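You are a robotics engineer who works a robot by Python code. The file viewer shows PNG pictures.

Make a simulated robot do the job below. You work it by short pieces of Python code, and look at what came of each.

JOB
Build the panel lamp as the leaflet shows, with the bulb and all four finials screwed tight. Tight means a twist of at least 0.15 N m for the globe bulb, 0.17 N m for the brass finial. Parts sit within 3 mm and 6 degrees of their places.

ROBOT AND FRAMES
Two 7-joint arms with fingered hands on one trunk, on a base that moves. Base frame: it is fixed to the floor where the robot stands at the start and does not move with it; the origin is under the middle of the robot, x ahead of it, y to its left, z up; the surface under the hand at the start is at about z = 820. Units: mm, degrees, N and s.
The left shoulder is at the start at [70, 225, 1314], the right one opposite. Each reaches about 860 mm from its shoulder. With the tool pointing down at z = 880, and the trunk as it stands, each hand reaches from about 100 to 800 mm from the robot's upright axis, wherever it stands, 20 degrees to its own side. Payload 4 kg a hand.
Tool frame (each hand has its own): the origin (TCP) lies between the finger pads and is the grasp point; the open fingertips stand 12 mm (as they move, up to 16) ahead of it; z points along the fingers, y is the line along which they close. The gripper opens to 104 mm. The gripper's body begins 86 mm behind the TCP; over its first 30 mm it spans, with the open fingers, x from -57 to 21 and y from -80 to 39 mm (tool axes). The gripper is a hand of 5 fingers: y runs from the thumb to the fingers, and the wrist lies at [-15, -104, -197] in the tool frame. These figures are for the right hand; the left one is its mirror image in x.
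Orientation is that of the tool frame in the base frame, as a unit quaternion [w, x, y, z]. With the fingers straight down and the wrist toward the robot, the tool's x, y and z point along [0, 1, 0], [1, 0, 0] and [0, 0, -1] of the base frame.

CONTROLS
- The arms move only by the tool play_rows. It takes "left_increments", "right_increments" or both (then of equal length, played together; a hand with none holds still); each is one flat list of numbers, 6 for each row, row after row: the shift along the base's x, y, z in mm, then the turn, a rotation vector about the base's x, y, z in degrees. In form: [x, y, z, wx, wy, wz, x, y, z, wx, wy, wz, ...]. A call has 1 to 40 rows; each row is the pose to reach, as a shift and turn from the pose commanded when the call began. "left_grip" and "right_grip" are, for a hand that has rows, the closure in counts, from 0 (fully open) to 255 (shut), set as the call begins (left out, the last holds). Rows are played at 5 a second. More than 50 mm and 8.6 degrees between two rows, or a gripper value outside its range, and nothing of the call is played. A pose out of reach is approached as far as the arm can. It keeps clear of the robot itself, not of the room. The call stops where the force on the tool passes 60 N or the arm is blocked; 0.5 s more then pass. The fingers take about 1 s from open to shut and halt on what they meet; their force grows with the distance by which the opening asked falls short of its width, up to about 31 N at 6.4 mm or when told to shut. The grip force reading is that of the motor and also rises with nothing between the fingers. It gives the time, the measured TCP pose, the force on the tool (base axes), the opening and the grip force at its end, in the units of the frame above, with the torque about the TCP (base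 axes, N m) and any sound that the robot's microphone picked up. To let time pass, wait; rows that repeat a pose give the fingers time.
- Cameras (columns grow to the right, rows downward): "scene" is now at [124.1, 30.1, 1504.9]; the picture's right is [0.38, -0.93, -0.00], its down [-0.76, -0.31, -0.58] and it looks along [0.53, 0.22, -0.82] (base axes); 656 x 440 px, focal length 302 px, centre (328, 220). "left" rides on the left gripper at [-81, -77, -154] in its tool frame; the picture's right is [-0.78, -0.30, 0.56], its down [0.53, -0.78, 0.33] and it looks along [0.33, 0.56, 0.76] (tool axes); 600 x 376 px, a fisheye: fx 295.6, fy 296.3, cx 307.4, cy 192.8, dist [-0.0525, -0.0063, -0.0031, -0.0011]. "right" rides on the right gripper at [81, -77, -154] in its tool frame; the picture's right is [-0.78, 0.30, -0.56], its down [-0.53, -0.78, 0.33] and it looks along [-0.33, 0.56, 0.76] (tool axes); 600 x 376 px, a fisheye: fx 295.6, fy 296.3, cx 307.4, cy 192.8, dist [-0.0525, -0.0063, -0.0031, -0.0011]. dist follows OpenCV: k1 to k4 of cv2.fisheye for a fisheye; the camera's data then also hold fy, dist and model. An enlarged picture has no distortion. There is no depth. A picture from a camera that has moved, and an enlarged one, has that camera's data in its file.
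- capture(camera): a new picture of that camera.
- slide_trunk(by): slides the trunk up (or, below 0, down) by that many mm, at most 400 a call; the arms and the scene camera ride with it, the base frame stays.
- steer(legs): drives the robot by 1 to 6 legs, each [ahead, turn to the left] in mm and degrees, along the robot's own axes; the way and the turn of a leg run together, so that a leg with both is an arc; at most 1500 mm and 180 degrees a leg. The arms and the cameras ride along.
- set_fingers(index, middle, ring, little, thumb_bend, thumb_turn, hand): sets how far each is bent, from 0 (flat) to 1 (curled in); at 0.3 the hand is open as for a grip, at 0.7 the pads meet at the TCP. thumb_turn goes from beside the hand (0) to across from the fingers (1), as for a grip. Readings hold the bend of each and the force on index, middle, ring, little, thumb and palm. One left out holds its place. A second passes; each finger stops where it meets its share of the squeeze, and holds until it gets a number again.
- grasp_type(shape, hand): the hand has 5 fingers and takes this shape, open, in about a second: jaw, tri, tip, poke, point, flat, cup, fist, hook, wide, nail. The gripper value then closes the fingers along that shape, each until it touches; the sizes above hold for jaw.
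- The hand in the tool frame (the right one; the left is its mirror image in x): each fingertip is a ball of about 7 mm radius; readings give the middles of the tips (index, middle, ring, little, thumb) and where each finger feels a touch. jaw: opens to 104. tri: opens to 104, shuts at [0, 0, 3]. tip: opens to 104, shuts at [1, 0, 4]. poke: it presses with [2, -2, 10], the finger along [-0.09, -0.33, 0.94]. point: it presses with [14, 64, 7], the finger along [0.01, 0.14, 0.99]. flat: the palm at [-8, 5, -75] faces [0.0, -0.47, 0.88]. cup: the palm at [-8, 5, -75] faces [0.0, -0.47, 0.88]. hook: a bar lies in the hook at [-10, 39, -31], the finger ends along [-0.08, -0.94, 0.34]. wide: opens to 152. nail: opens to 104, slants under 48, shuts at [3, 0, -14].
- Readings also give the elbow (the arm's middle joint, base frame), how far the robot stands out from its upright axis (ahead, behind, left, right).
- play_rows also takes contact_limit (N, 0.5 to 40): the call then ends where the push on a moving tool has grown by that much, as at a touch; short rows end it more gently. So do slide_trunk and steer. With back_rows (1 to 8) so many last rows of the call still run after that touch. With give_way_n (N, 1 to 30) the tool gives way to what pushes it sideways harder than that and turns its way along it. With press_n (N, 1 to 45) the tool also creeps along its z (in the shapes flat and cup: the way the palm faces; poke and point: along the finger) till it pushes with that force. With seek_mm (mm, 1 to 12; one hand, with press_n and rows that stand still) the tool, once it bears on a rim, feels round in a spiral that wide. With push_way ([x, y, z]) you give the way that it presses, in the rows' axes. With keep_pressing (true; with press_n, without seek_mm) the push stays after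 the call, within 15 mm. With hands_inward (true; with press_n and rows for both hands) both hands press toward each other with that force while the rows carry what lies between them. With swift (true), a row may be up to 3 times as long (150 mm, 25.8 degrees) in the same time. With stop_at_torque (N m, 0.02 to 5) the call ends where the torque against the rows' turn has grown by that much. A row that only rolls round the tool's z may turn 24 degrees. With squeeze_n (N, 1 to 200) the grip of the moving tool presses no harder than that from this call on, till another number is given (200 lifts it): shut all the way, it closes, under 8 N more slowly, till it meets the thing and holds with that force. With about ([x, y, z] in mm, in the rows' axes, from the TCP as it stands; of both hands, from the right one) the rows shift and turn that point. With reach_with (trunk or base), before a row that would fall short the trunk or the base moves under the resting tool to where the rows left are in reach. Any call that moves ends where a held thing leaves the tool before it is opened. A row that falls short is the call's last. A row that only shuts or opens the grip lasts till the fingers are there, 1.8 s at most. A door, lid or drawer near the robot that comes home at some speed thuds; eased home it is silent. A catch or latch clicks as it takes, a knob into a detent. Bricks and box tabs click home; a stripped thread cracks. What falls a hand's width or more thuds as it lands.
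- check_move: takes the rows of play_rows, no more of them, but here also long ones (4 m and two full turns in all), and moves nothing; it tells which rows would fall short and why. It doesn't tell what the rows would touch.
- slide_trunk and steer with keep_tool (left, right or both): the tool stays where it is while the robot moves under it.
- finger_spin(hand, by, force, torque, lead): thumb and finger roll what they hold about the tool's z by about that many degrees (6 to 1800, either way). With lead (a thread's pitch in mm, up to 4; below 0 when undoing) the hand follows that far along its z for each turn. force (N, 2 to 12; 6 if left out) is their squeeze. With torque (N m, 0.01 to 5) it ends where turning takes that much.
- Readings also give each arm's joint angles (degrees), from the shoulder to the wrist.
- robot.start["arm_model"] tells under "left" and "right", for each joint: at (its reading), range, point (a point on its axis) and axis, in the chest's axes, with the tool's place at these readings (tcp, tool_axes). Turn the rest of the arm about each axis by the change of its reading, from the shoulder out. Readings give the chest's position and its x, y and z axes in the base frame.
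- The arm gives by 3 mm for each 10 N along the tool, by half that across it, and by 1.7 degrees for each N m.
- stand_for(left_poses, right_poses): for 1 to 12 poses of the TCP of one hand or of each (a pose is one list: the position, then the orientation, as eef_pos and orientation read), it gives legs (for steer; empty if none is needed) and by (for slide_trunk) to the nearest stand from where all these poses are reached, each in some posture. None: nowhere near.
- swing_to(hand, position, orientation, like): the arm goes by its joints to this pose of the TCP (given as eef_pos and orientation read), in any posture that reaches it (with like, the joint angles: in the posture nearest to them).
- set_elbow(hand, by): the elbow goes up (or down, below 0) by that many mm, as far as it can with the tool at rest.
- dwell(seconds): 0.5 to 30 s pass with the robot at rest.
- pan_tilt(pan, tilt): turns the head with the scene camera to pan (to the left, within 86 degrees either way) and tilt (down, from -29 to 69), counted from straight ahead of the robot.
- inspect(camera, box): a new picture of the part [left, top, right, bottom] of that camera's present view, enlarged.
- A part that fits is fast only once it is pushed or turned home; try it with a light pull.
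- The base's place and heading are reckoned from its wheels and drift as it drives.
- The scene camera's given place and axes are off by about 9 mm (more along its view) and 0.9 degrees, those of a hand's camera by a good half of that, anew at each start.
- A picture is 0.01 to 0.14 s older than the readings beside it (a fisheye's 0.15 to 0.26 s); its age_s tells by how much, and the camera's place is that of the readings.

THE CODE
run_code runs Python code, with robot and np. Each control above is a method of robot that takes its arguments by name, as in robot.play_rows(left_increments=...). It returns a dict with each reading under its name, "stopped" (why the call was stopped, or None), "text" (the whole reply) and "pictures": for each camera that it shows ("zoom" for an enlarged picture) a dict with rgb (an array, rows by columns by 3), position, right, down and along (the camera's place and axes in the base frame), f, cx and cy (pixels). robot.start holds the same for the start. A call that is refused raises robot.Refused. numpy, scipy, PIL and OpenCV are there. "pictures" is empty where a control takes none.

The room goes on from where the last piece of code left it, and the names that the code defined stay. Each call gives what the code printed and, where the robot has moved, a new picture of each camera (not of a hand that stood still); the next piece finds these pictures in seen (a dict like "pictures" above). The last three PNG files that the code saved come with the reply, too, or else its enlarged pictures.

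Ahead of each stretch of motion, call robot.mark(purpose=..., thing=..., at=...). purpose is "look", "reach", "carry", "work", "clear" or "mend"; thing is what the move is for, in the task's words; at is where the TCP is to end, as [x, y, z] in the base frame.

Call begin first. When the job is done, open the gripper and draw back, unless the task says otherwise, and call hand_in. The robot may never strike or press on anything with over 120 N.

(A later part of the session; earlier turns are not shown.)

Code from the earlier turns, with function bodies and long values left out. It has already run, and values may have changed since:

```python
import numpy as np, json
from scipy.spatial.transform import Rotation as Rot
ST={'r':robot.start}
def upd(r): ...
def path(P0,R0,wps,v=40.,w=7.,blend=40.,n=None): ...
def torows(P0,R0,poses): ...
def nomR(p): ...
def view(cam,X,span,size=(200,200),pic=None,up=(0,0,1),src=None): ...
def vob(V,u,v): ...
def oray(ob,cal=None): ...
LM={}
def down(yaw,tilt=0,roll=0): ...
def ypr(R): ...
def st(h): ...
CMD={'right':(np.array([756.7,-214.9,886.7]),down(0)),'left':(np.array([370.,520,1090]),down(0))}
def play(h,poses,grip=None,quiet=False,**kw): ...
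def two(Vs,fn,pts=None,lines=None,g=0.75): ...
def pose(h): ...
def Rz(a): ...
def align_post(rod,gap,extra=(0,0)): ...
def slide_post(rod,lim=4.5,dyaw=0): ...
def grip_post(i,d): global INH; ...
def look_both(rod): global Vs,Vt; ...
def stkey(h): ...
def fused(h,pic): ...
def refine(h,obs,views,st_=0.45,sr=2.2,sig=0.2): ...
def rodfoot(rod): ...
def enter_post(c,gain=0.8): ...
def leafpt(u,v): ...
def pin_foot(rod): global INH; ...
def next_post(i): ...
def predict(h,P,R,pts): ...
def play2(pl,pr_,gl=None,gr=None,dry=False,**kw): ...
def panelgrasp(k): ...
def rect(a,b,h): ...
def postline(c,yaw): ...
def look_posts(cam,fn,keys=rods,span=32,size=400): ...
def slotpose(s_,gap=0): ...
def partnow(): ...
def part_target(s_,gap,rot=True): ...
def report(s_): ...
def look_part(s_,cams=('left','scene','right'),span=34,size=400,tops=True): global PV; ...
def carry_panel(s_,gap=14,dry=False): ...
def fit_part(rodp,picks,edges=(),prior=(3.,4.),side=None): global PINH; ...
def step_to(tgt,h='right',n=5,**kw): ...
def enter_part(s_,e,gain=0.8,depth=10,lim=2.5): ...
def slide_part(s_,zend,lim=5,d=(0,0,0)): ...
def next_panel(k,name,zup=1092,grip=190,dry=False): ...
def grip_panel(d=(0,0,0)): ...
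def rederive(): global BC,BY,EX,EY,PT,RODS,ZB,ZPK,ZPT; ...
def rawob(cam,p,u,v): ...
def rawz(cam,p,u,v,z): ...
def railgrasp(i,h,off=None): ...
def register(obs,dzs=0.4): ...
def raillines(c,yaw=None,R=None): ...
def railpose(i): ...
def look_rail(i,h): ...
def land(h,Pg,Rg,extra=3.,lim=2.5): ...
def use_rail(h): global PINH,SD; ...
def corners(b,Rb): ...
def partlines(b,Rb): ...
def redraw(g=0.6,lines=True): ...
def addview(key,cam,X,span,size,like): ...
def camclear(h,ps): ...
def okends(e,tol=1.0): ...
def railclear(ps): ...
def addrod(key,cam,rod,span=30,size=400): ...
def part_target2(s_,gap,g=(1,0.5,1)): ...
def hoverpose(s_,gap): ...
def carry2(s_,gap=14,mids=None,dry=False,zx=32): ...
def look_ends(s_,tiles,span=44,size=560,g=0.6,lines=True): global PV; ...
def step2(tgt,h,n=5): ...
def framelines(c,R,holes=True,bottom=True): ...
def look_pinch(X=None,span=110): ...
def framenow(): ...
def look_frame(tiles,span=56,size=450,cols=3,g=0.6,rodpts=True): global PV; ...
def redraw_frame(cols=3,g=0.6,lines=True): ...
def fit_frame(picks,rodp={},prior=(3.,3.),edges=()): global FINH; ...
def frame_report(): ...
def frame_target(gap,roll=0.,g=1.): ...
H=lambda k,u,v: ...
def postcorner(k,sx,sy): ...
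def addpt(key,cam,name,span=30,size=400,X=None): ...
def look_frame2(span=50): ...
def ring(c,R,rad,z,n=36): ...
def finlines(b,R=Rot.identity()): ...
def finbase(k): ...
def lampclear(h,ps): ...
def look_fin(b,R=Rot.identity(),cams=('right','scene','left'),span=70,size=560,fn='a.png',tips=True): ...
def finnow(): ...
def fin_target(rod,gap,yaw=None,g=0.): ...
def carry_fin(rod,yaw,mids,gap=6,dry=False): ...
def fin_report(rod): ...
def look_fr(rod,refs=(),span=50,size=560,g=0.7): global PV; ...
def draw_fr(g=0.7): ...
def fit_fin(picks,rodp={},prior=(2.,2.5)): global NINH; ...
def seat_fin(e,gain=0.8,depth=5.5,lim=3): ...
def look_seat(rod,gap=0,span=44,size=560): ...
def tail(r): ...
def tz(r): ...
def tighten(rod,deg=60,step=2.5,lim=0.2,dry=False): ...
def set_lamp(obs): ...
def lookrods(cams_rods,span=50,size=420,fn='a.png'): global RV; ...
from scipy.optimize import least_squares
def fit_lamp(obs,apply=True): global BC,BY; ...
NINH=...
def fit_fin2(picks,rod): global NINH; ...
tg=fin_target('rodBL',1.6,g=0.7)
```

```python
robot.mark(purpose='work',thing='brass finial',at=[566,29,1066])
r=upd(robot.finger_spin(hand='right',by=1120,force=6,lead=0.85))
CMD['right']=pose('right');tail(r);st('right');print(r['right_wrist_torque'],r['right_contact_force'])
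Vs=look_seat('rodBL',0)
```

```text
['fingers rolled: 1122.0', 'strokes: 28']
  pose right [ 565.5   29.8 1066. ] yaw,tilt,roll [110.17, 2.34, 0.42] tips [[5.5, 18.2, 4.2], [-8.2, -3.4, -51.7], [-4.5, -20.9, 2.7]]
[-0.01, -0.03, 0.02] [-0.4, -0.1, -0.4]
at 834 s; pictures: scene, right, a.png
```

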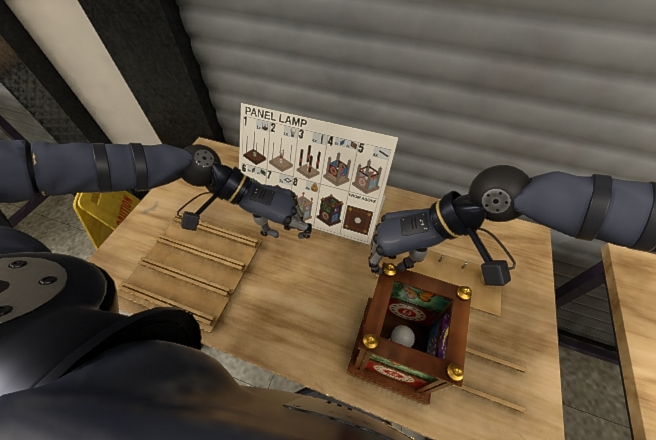

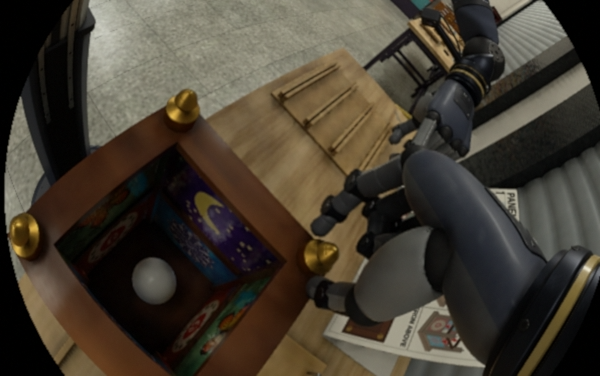

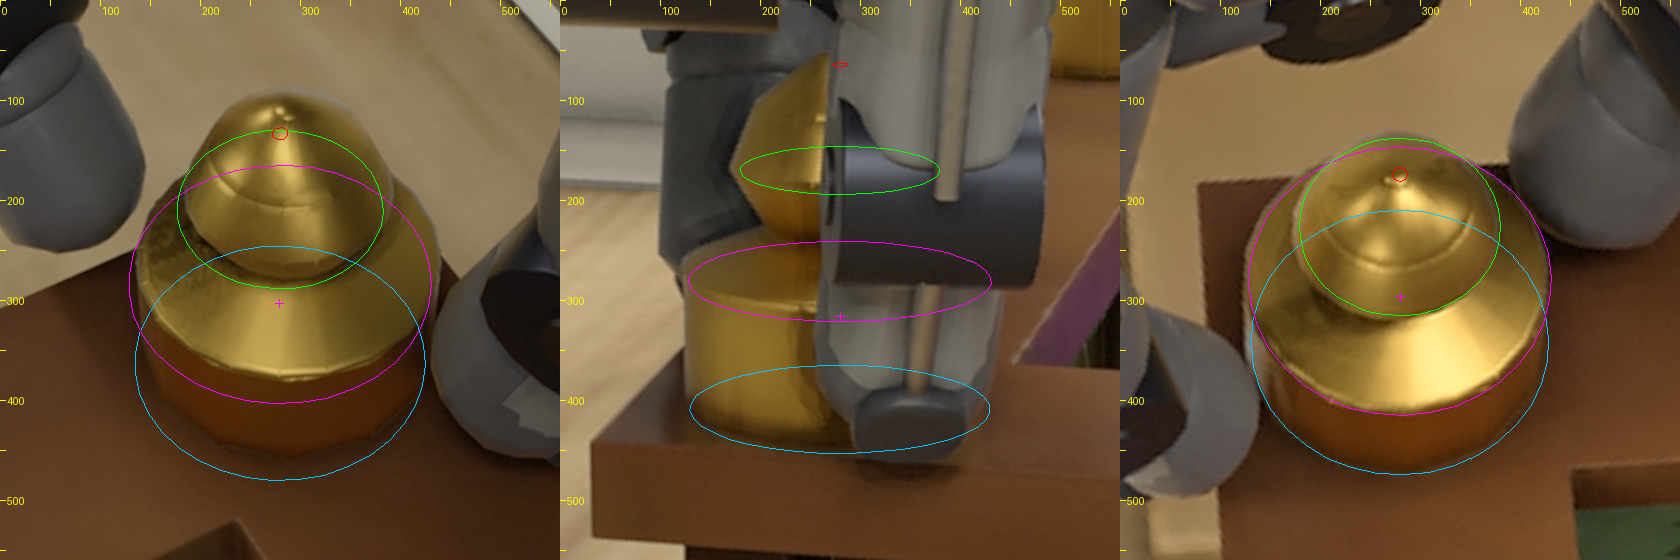

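```python
r=upd(robot.finger_spin(hand='right',by=240,force=6))
CMD['right']=pose('right');tail(r);st('right');print(r['t'],r['right_wrist_torque'],r['right_contact_force'])
Vs=look_seat('rodBL',0)
```

```text
['fingers rolled: 112.0', 'strokes: 3', 'stopped: it turns too hard, or the strokes slip, at about 0.11 N m']
  pose right [ 563.7   29.7 1066.8] yaw,tilt,roll [110.12, 2.38, 0.52] tips [[1.4, 16.4, 2.7], [-7.9, -3.2, -50.3], [0.1, -21.2, 1.8]]
843.9 [-0.01, -0.03, -0.02] [-0.2, 0.2, 0.8]
at 844 s; pictures: scene, a.png
```

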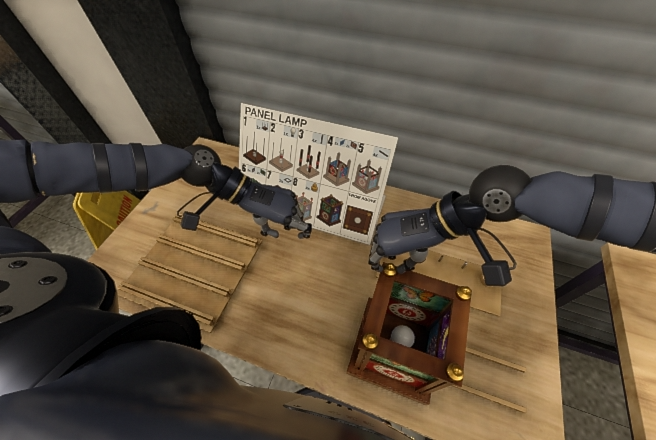

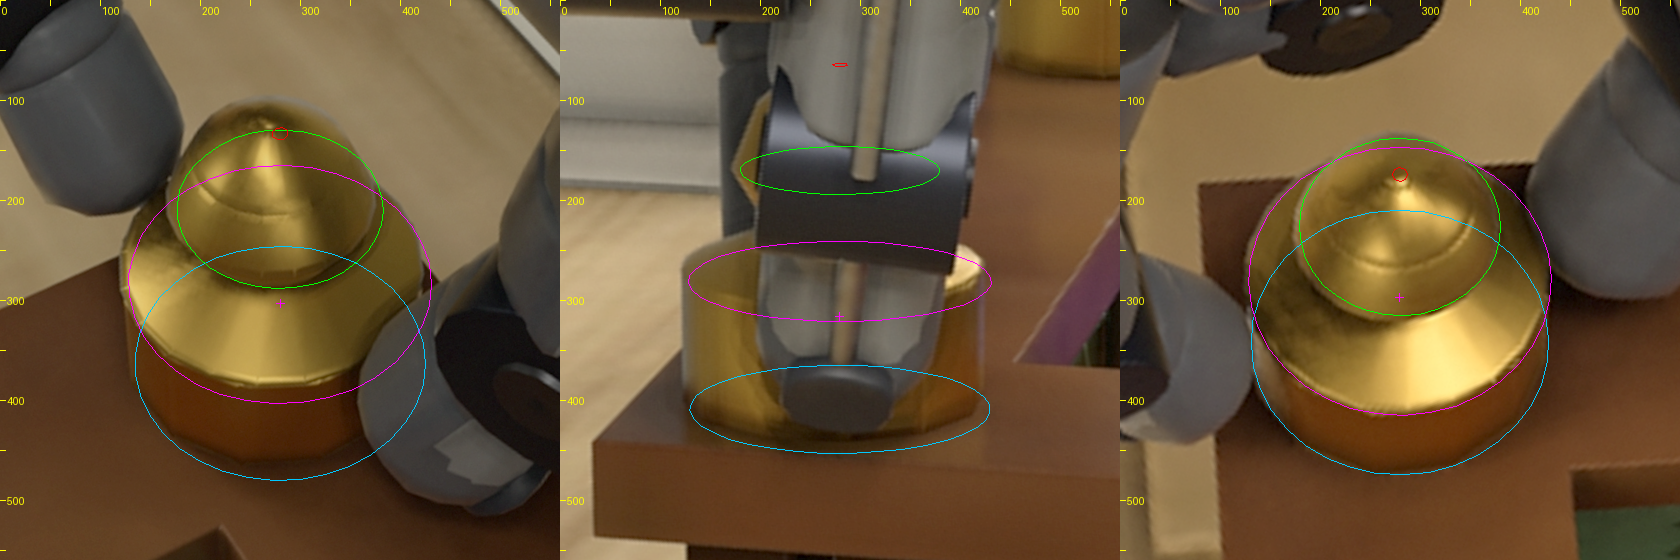

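```python
print(down(170,2.5).apply([0,1,0]))
def tri_pose(rod,yaw,z,off=(-2.0,-1.0),tilt=2.5):
    R=down(yaw,tilt);c=R.apply([off[0],off[1],3.0]);return np.r_[LM[rod][:2]-c[:2],z],R
P,R=CMD['right']
Pt,Rt=tri_pose('rodBL',160,1084)
ps=[(P+[0,0,7],R)]+path(P+[0,0,7],R,[(Pt,Rt)],v=10,w=8,blend=5)
full=ps+[tri_pose('rodBL',160,1066)]+[tri_pose('rodBL',y,1066) for y in range(152,111,-8)]
c=robot.check_move(right_increments=torows(P,R,full))['text'];print(len(ps),c.split('right fingertips')[0])
if 'every row is in reach' in c:
    robot.mark(purpose='reach',thing='brass finial',at=tri_pose('rodBL',160,1066)[0].tolist())
    r=play('right',ps)
    r=upd(robot.grasp_type(shape='tri',hand='right'));tail(r);st('right')
    Pt,Rt=tri_pose('rodBL',160,1068.5)
    P,R=CMD['right']
    r=play('right',[(P+(Pt-P)*a,Rt) for a in (0.1,0.35,0.7,0.93,1)],grip=160)
    print(r['right_fingertips'])
    Vs=look_fin(LM['rodBL']+[0,0,-7.5])
```

```text
[-1.   0.2  0. ]
9 every row is in reach

t 846.2 stopped: None
  eef_pos [563.6, 25.8, 1083.9] | contact_force [-1.2, -0.2, 0.1] | wrist_torque [-0.01, 0.01, -0.01] | opening 21.8 | grasp_force 0.1 | finger forces [0.1, 0.0, 0.0, 0.0, 0.0, 0.1] | joint angles [84.9, 14.9, -98.7, 90.6, 125.1, -78.2, -90.8]
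   ["right joints allow a turn about the tool's z of: [70.0, -110.0]"]
  pose right [ 563.6   25.3 1084.1] yaw,tilt,roll [159.58, 2.49, 0.2] tips [[-0.6, 17.9, 4.4], [-7.9, -4.2, -47.9], [0.6, -20.3, 3.2]]
[]
  pose right [ 563.9   25.2 1083.9] yaw,tilt,roll [159.64, 2.54, 0.23] tips [[7.9, 55.1, 3.6], [-8.3, 55.6, 5.7], [0.0, -58.8, 2.1]]
t 849.4 stopped: None
  eef_pos [563.8, 25.0, 1068.1] | contact_force [-1.5, -0.5, -0.3] | wrist_torque [0.04, 0.0, -0.02] | opening 38.9 | grasp_force 0.0 | finger forces [0.1, 0.0, 0.0, 0.0, 0.0, 0.1] | joint angles [83.3, 14.5, -100.0, 89.4, 124.0, -77.0, -92.4]
   ["right joints allow a turn about the tool's z of: [70.0, -110.0]"]
  pose right [ 563.3   25.  1068.2] yaw,tilt,roll [159.66, 2.5, 0.27] tips [[9.1, 25.7, 4.0], [-9.2, 25.6, 4.0], [0.3, -26.4, 3.2]]
[[9.1, 25.7, 4.0], [-9.2, 25.6, 4.0], [-25.7, -7.6, -55.5], [-35.6, -8.6, -61.5], [0.3, -26.4, 3.2]]
at 849 s; pictures: scene, right, a.png
```

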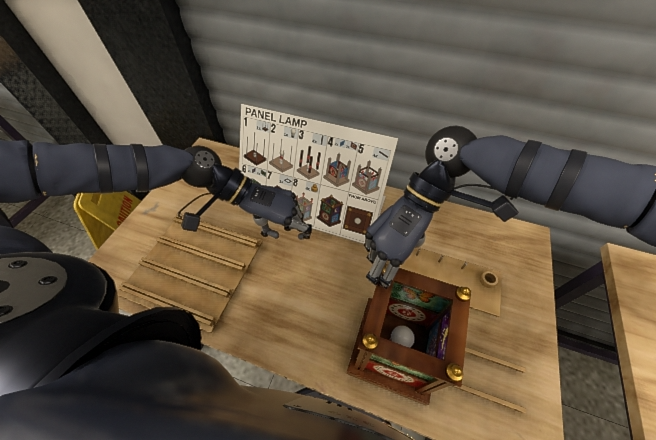

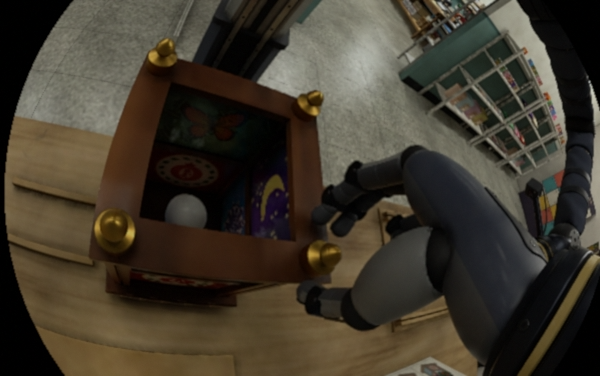

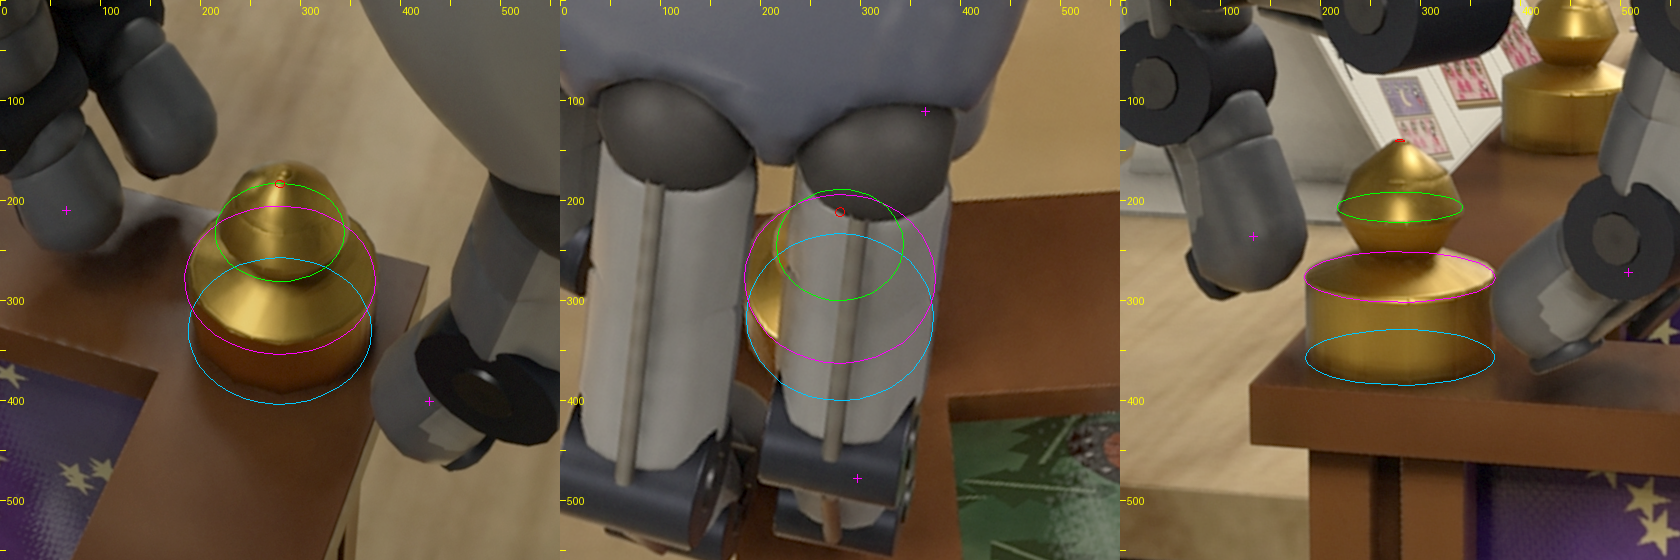

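```python
np.set_printoptions(precision=2)
P,R=CMD['right'];print(R.apply([0,1,0]))
Pt=P+np.array([1.6,2.0,-2.4])
r=play('right',[(P+(Pt-P)*np.array([a,a,b]),R) for a,b in ((0.6,0.3),(1,0.7),(1,1))],contact_limit=3)
P,R=CMD['right']
r=play('right',[(P,R)]*5,grip=255,squeeze_n=18)
print(r.get('right_touch'),r.get('right_mean force'))
Vs=look_fin(LM['rodBL']+[0,0,-7.5])
```

```text
[-0.94  0.34  0.04]
t 850.3 stopped: None
  eef_pos [566.3, 27.5, 1064.7] | contact_force [0.0, 0.1, -0.5] | wrist_torque [0.0, 0.05, 0.0] | opening 38.9 | grasp_force 0.0 | finger forces [0.0, 0.0, 0.0, 0.0, 0.1, 0.0] | joint angles [83.0, 14.0, -100.0, 88.4, 123.8, -77.2, -92.7]
   ["right joints allow a turn about the tool's z of: [70.0, -110.0]"]
  pose right [ 566.18   27.16 1065.43] yaw,tilt,roll [159.69, 2.53, 0.28] tips [[9.1, 25.7, 4.0], [-9.2, 25.6, 4.0], [0.3, -26.4, 3.2]]
t 852.9 stopped: None
  eef_pos [566.4, 27.8, 1064.3] | contact_force [0.4, -0.1, 0.3] | wrist_torque [-0.02, -0.02, -0.01] | opening 15.3 | grasp_force 12.3 | finger forces [7.4, 5.0, 0.0, 0.0, 11.5, 0.1] | joint angles [83.0, 13.9, -100.0, 88.4, 123.8, -77.2, -92.7]
   ["right joints allow a turn about the tool's z of: [70.0, -110.0]"]
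  pose right [ 566.24   27.45 1065.07] yaw,tilt,roll [159.69, 2.52, 0.29] tips [[8.6, 13.7, 5.7], [-9.2, 14.7, 2.5], [0.5, -15.5, 2.5]]
[[6.1, 10.4, 4.5], [-5.3, 11.0, 1.9], None, None, [1.1, -11.1, 2.9]] [-0.01, 0.34, 0.05]
at 853 s; pictures: scene, right, a.png
```

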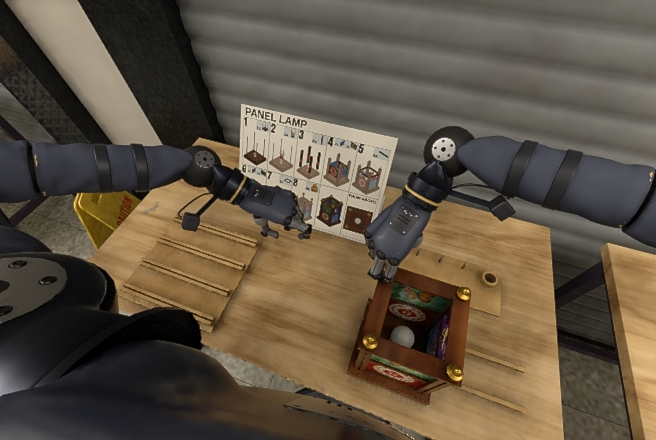

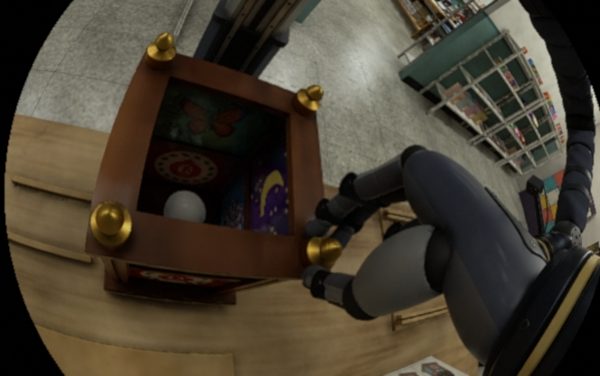

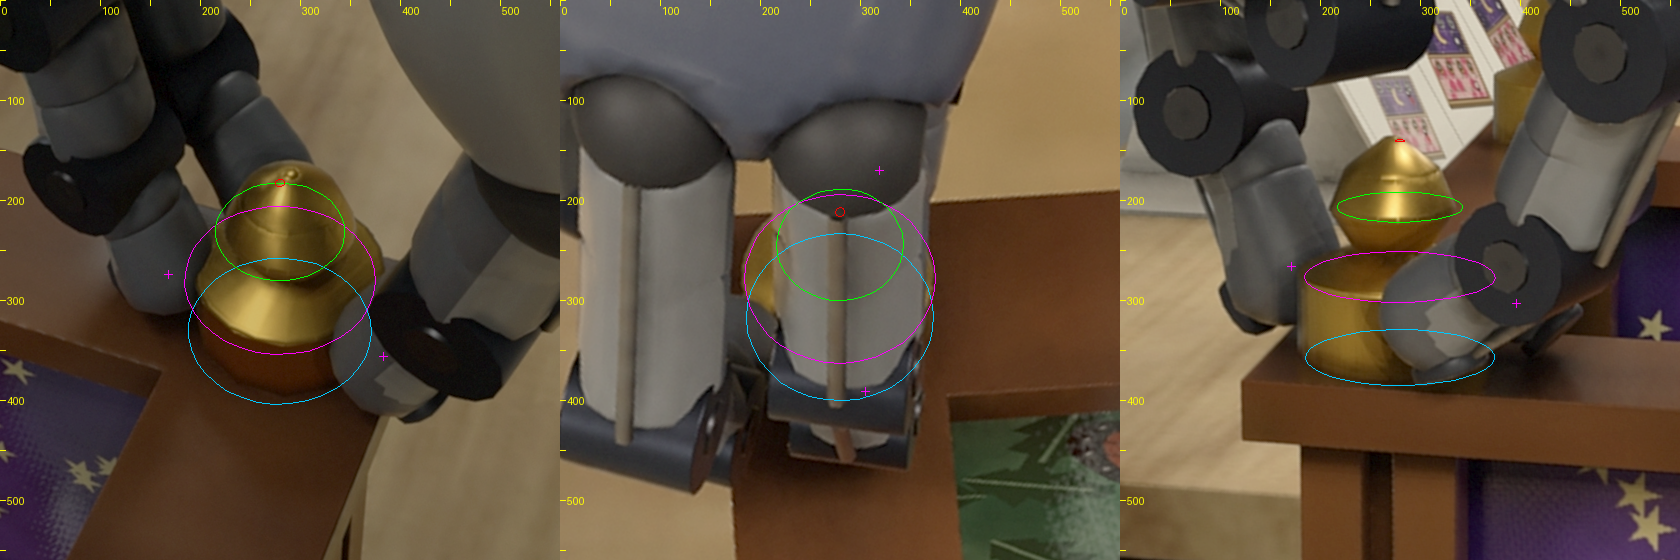

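```python
def twist(deg,step=2.5,lim=0.22,hold=2,**kw):
    P,R=CMD['right'];n=max(1,int(round(deg/step)))
    ps=[(P,Rz(-deg*(k+1)/n)*R) for k in range(n)]
    ps+=[ps[-1]]*hold
    c=robot.check_move(right_increments=torows(P,R,ps))['text']
    if 'every row is in reach' not in c: print(c);return None
    y0=ypr(pose('right')[1])[0];r=play('right',ps,stop_at_torque=lim,**kw)
    print('turned',round((y0-ypr(pose('right')[1])[0]+180)%360-180,1),'torque z',tz(r),'touch',r.get('right_touch'),'mean f',r.get('right_mean force'));return r
robot.mark(purpose='work',thing='brass finial',at=pose('right')[0].tolist())
r=twist(15)
Vs=look_fin(LM['rodBL']+[0,0,-7.5])
VA=lookrods([('scene','rodFL'),('scene','rodFR'),('scene','rodBR')],span=56,fn='b.png')
```

```text
t 854.9 stopped: None
  eef_pos [568.5, 27.3, 1065.5] | contact_force [2.9, 2.3, -0.5] | wrist_torque [0.11, 0.08, -0.07] | opening 10.8 | grasp_force 18.0 | finger forces [10.0, 11.9, 0.1, 0.1, 14.9, 0.0] | joint angles [83.7, 19.2, -100.6, 94.2, 123.1, -66.6, -81.2]
   ["right joints allow a turn about the tool's z of: [50.0, -120.0]"]
  pose right [ 567.63   27.51 1064.95] yaw,tilt,roll [144.7, 2.69, -0.28] tips [[10.6, 12.1, 4.3], [-9.5, 11.6, 2.2], [1.5, -10.9, 1.5]]
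turned 15.0 torque z -0.07 touch [[10.4, 10.4, 3.9], [-7.3, 8.8, 9.3], None, None, [0.7, -9.7, 0.4]] mean f [2.87, 0.22, 1.52]
at 855 s; pictures: scene, right, a.png, b.png
```

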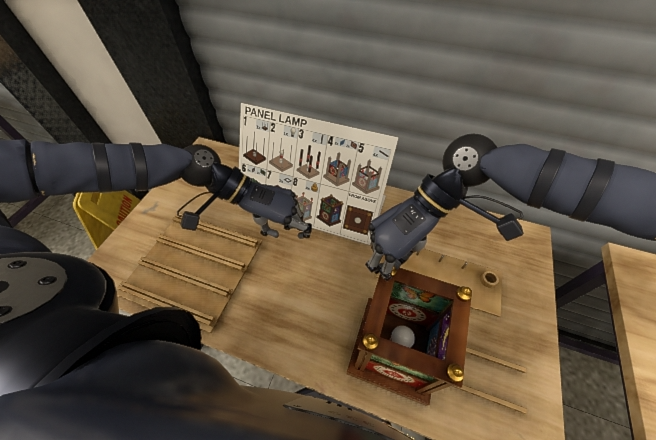

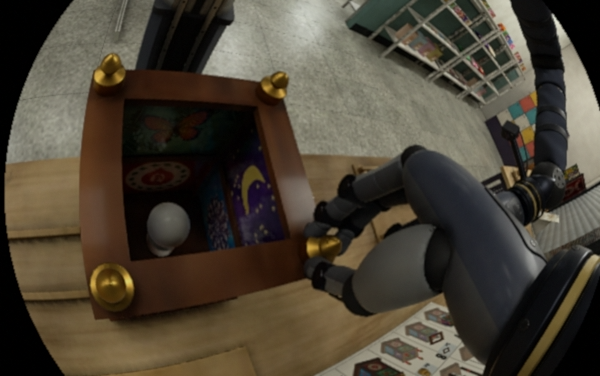

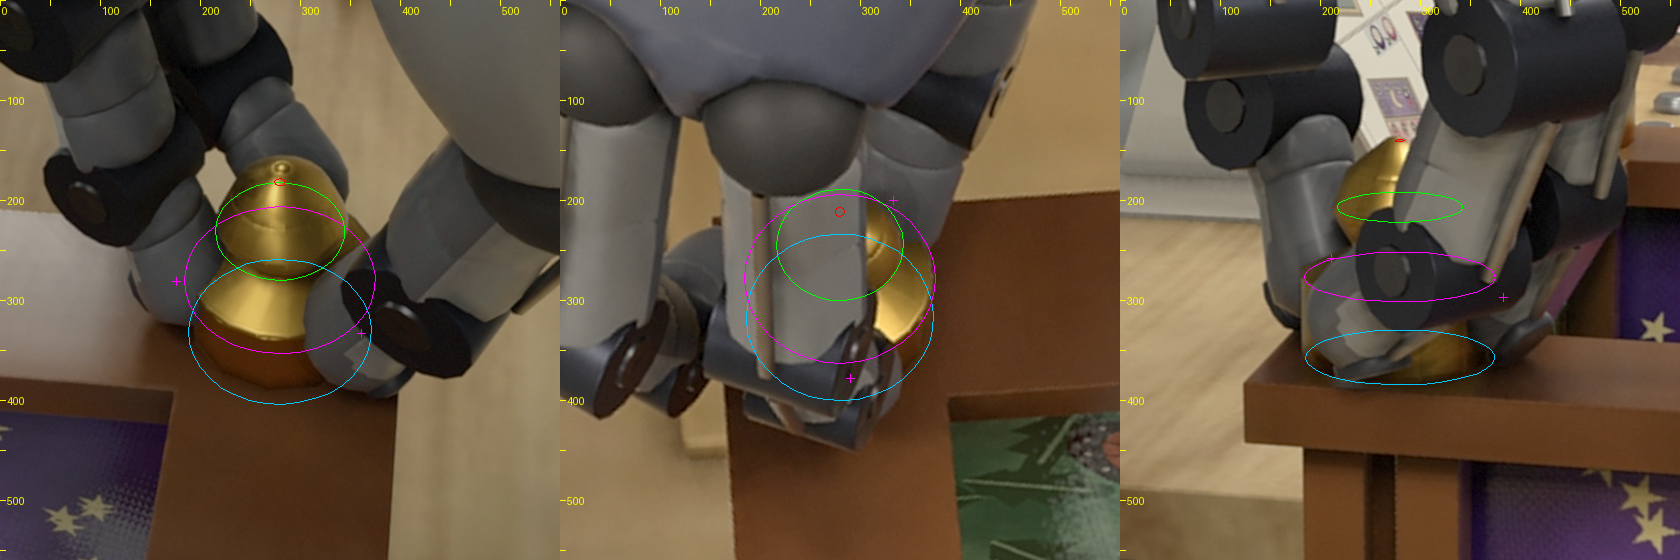

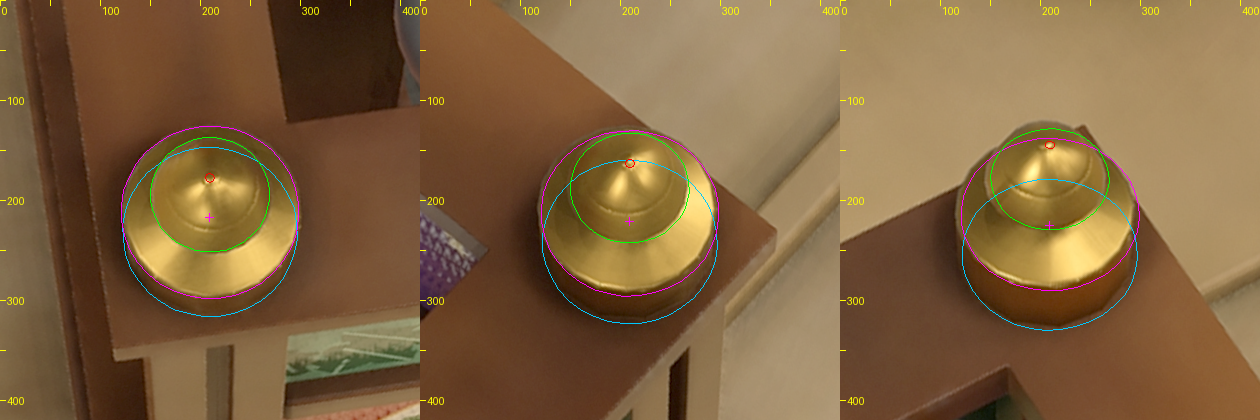

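```python
V0=view('right',LM['rodBL']+[0,0,0],36,(560,560))
r=twist(15)
V1=view('right',LM['rodBL']+[0,0,0],36,(560,560));V2=view('left',LM['rodBL']+[0,0,0],50,(560,560))
two([V0,V1,V2],'a.png',g=0.55)
VA=lookrods([('scene','rodFL'),('scene','rodFR'),('scene','rodBR')],span=56,size=300,fn='b.png')
```

```text
t 856.8 stopped: None
  eef_pos [566.6, 27.0, 1065.5] | contact_force [2.0, -2.3, 2.3] | wrist_torque [0.07, 0.08, 0.08] | opening 7.3 | grasp_force 18.0 | finger forces [0.0, 0.0, 0.1, 0.1, 0.0, 0.1] | joint angles [84.2, 23.9, -101.7, 100.5, 119.0, -56.4, -66.8]
   ["right joints allow a turn about the tool's z of: [30.0, -140.0]"]
  pose right [ 566.31   26.3  1065.59] yaw,tilt,roll [129.84, 2.61, 0.21] tips [[11.5, 10.3, 3.6], [-9.0, 12.5, 4.4], [-3.6, -9.3, 2.1]]
turned 14.9 torque z 0.08 touch None mean f [1.67, -1.66, 1.81]
at 857 s; pictures: scene, right, a.png, b.png
```

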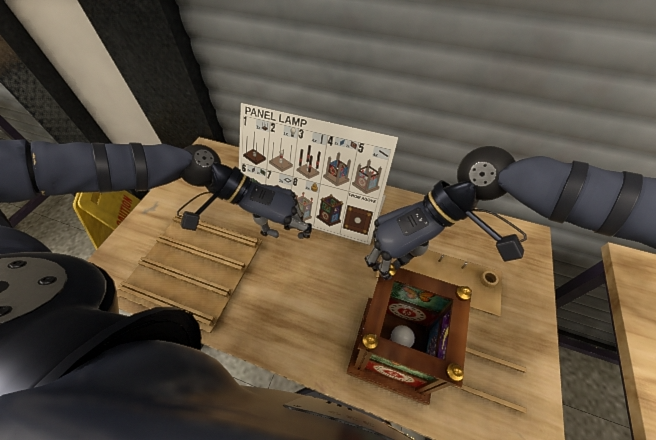

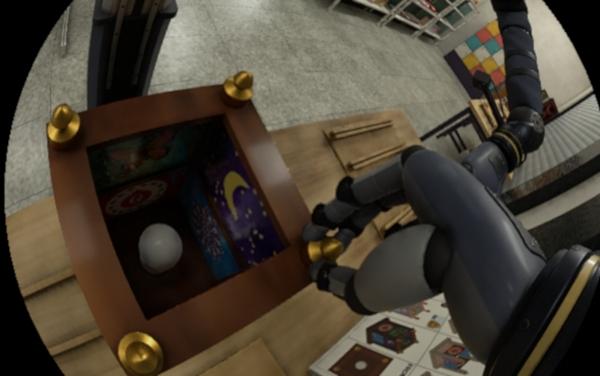

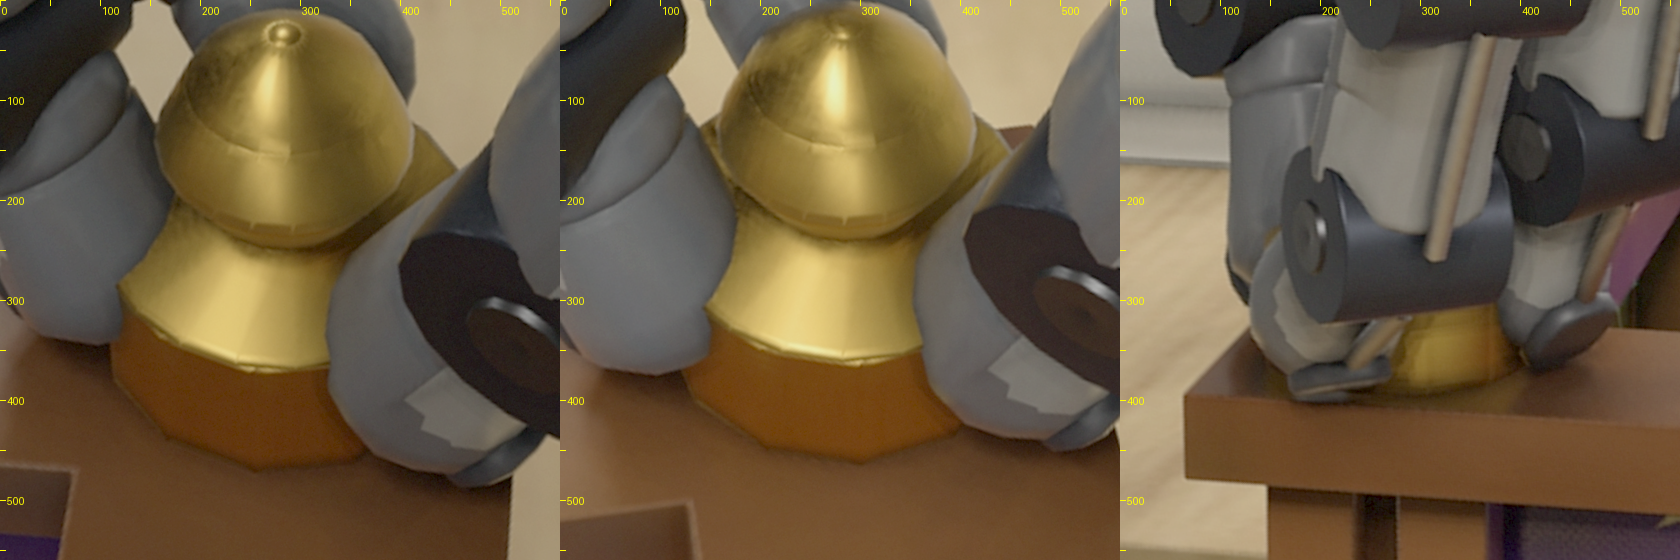

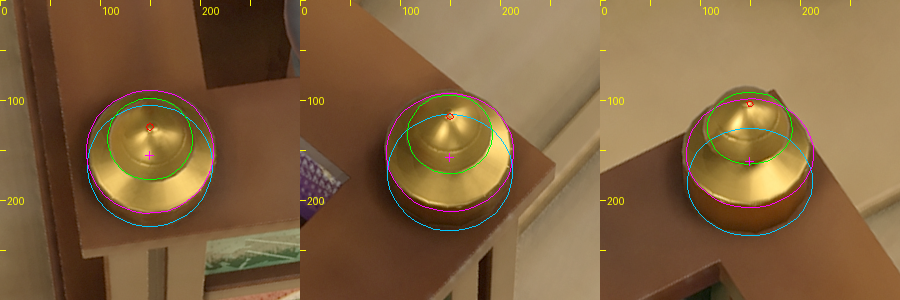

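```python
r=twist(4,step=2,hold=3,squeeze_n=12)
V3=view('right',LM['rodBL']+[0,0,0],36,(560,560));V2=view('left',LM['rodBL']+[0,0,0],50,(560,560))
two([V1,V3,V2],'a.png',g=0.55)
```

```text
t 858.3 stopped: None
  eef_pos [565.3, 27.2, 1066.6] | contact_force [1.0, -2.0, 2.0] | wrist_torque [0.08, 0.05, 0.04] | opening 4.5 | grasp_force 11.8 | finger forces [6.2, 8.4, 0.0, 0.0, 9.6, 0.0] | joint angles [85.4, 25.0, -103.1, 102.5, 118.6, -52.7, -63.4]
   ["right joints allow a turn about the tool's z of: [30.0, -140.0]"]
  pose right [ 565.24   26.95 1065.99] yaw,tilt,roll [126.13, 2.79, 0.05] tips [[12.1, 8.6, 5.5], [-9.0, 13.9, 5.1], [-3.3, -12.4, 2.7]]
turned 3.7 torque z 0.04 touch [[10.7, 9.2, 2.8], [-4.6, 11.3, 11.8], None, None, [-2.5, -10.0, 1.8]] mean f [0.09, -2.04, 3.2]
at 858 s; pictures: scene, right, a.png
```

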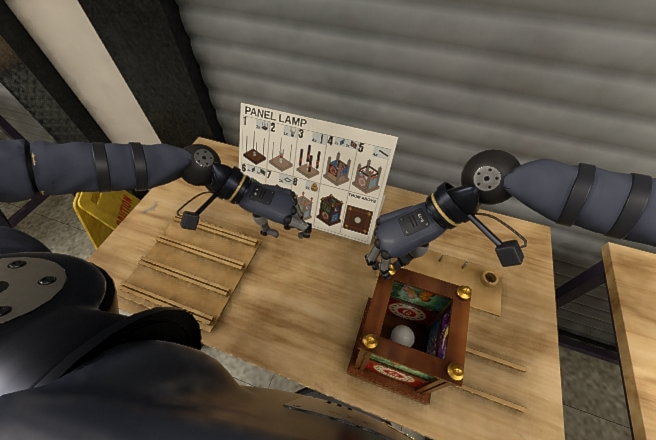

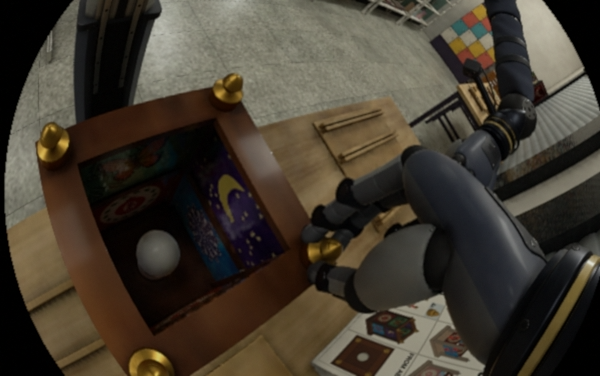

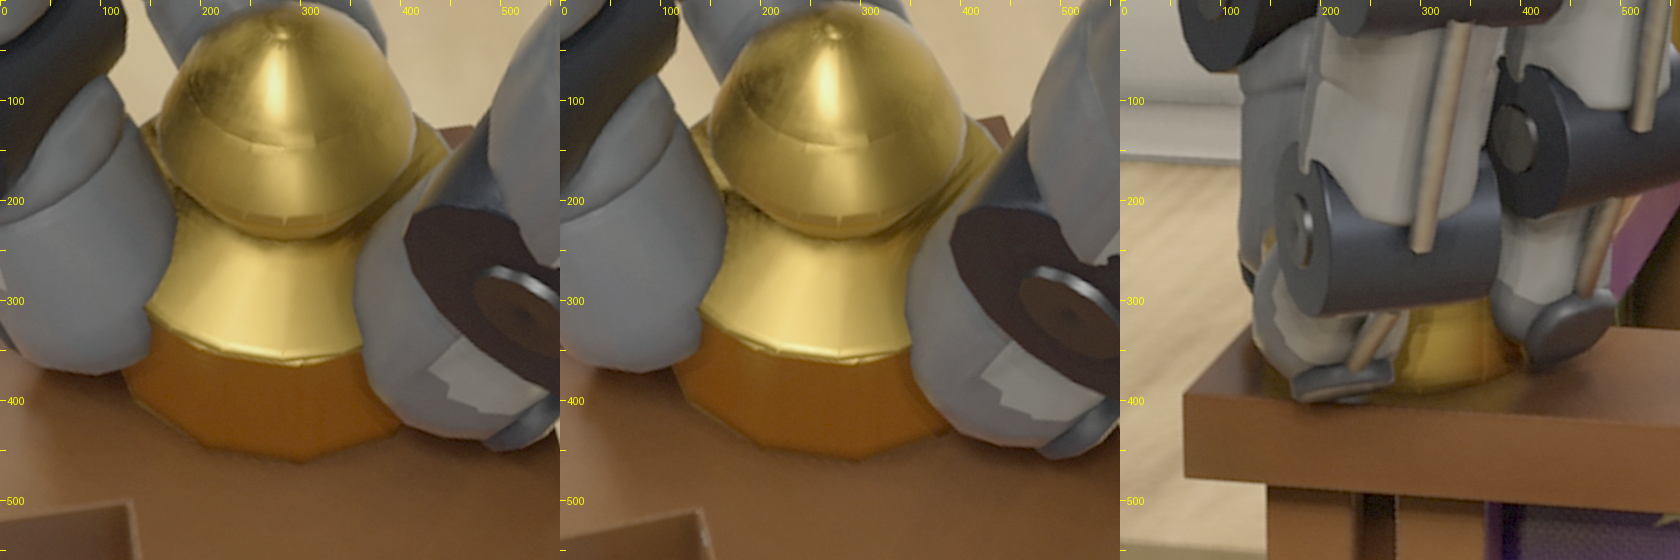

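```python
rr=robot.capture(camera='scene');print([k for k in rr.keys()])
print(rr['text'][:600])
```

```text
['stopped', 'text', 'taken', 'pictures']
taken
at 858 s; pictures: none, as the robot has not moved
```

```python
def sample(n=4):
    o=[]
    for k in range(n):
        r=upd(robot.dwell(seconds=0.5));o.append(np.r_[r['right_wrist_torque'],r['right_contact_force'],r.get('right_mean force',[np.nan]*3),r['right_finger forces'][0],r['right_finger forces'][1],r['right_finger forces'][4]])
    o=np.array(o);print(o);print('mean torque z',o[:,2].mean().round(3));return o
o=sample(4);print([k for k in ST['r'] if k.startswith('right')])
```

```text
[[ 0.07  0.05  0.02  1.6   1.1   0.1   0.89 -1.43  3.78  6.2   7.7   8.8 ]
 [-0.03 -0.03  0.09  1.3  -3.3   3.3   0.71 -1.64  3.48  0.    0.    0.  ]
 [ 0.14  0.03 -0.01  2.2  -0.7   6.3   1.37 -0.99  3.65  0.    0.    0.  ]
 [ 0.03  0.03  0.05  1.6  -2.8   4.6   0.99 -1.17  3.38  0.    0.    0.1 ]]
mean torque z 0.038
['right_eef_pos', 'right_orientation', 'right_contact_force', 'right_mean force', 'right_wrist_torque', 'right_opening', 'right_grasp_force', 'right_shape', 'right_bend', 'right_finger forces', 'right_fingertips', 'right_joint angles', 'right_elbow']
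at 860 s; pictures: scene
```

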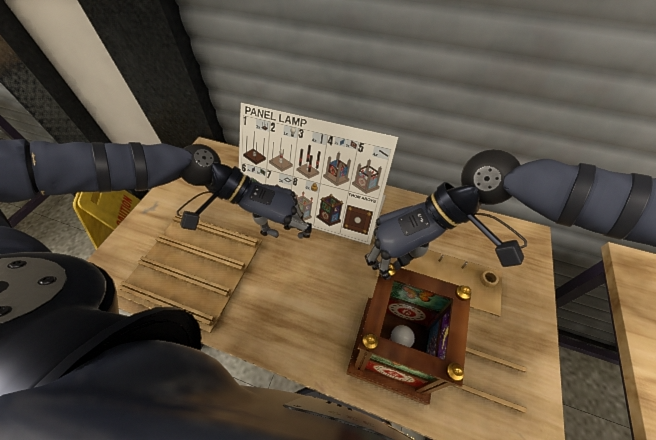

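```python
P,R=CMD['right'];print(P,ypr(R))
robot.mark(purpose='mend',thing='brass finial',at=P.tolist())
ps=[(P,R),(P,R)]+[(P+[0,0,0.3],Rz(a)*R) for a in (6,14,22,30,37,41,42)]
print(robot.check_move(right_increments=torows(P,R,ps))['text'].split('right fingertips')[0])
r=play('right',ps,grip=168)
Vs=look_fin(LM['rodBL']+[0,0,-7.5])
VA=lookrods([('scene','rodFL'),('scene','rodFR'),('scene','rodBR')],span=56,size=300,fn='b.png')
```

```text
[ 564.6   27.4 1066.1] [126.0, 2.5, 0.0]
every row is in reach

t 863.3 stopped: None
  eef_pos [566.4, 26.5, 1066.6] | contact_force [-0.9, -0.5, -0.1] | wrist_torque [-0.02, -0.03, 0.0] | opening 34.6 | grasp_force 0.1 | finger forces [0.1, 0.0, 0.0, 0.1, 0.1, 0.0] | joint angles [82.8, 11.4, -99.9, 86.0, 123.6, -82.1, -99.1]
   ["right joints allow a turn about the tool's z of: [70.0, -100.0]"]
  pose right [ 565.4    26.77 1066.33] yaw,tilt,roll [167.89, 2.51, -0.16] tips [[9.8, 25.3, 4.4], [-9.4, 25.1, 4.4], [-0.3, -26.3, 3.0]]
at 863 s; pictures: scene, right, a.png, b.png
```

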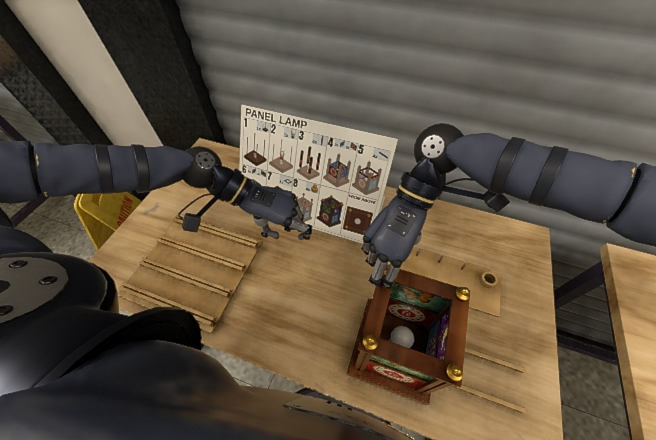

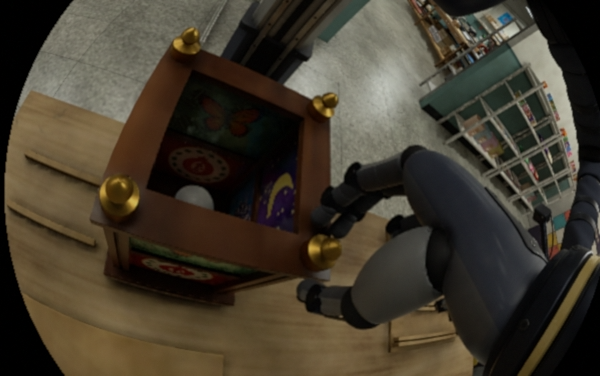

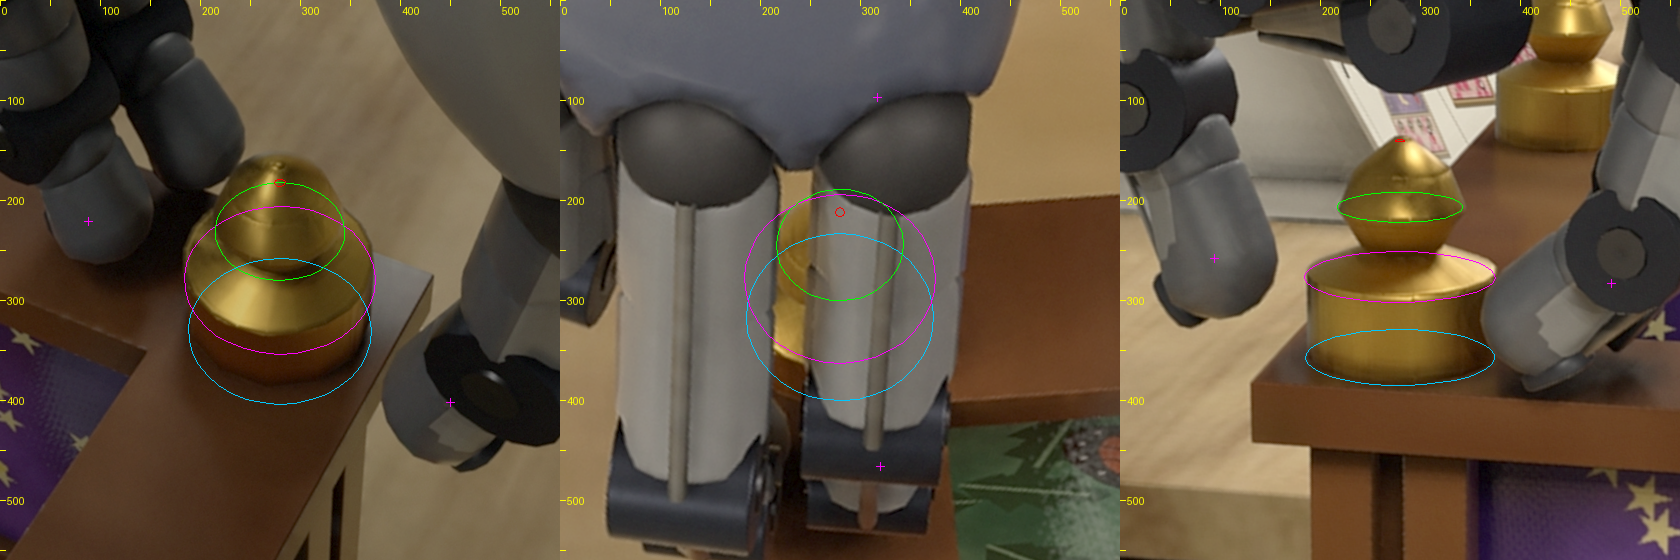

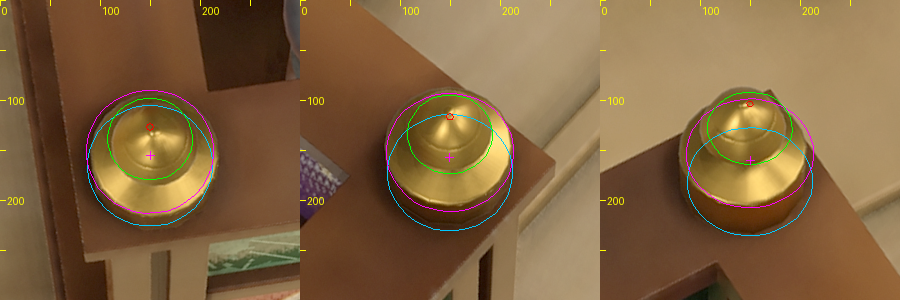

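```python
P,R=CMD['right']
r=play('right',[(P,R)]*6,grip=255,squeeze_n=11)
print(r.get('right_touch'),r.get('right_mean force'))
V0=view('right',LM['rodBL']+[0,0,0],36,(560,560))
robot.mark(purpose='work',thing='brass finial',at=pose('right')[0].tolist())
if r['right_opening']>12 and min(r['right_finger forces'][i] for i in (0,1,4))>2:
    r=twist(12,step=3,hold=2)
V1=view('right',LM['rodBL']+[0,0,0],36,(560,560));V2=view('left',LM['rodBL']+[0,0,0],50,(560,560))
two([V0,V1,V2],'a.png',g=0.55)
```

```text
t 865.5 stopped: None
  eef_pos [566.0, 27.0, 1065.2] | contact_force [-3.2, 0.2, -0.3] | wrist_torque [-0.01, 0.02, -0.04] | opening 17.6 | grasp_force 10.9 | finger forces [6.2, 5.4, 0.1, 0.1, 8.7, 0.0] | joint angles [82.7, 11.4, -100.0, 86.0, 123.5, -82.0, -99.0]
   ["right joints allow a turn about the tool's z of: [70.0, -100.0]"]
  pose right [ 565.02   27.2  1065.39] yaw,tilt,roll [167.79, 2.46, -0.08] tips [[9.3, 14.7, 3.3], [-9.2, 14.5, 3.1], [0.3, -16.5, 1.6]]
[[6.3, 11.6, 3.6], [-7.5, 10.8, 1.0], None, None, [0.3, -11.1, 1.5]] [-1.42, 0.2, 0.02]
t 866.9 stopped: None
  eef_pos [566.2, 26.7, 1065.2] | contact_force [-1.9, -1.6, -0.4] | wrist_torque [-0.03, -0.02, 0.04] | opening 16.9 | grasp_force 11.0 | finger forces [7.5, 5.4, 0.0, 0.0, 8.9, 0.0] | joint angles [82.2, 15.4, -99.3, 89.9, 122.6, -75.0, -89.3]
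   ["right joints allow a turn about the tool's z of: [60.0, -110.0]"]
  pose right [ 565.71   26.56 1065.04] yaw,tilt,roll [155.76, 2.35, 0.22] tips [[8.7, 14.0, 4.3], [-8.6, 16.0, 4.3], [-2.1, -15.6, 2.8]]
turned 12.0 torque z 0.04 touch [[6.9, 10.9, 2.7], [-5.4, 12.2, 2.7], None, None, [-1.2, -10.0, 2.8]] mean f [-2.38, -1.8, -0.24]
at 867 s; pictures: scene, right, a.png
```

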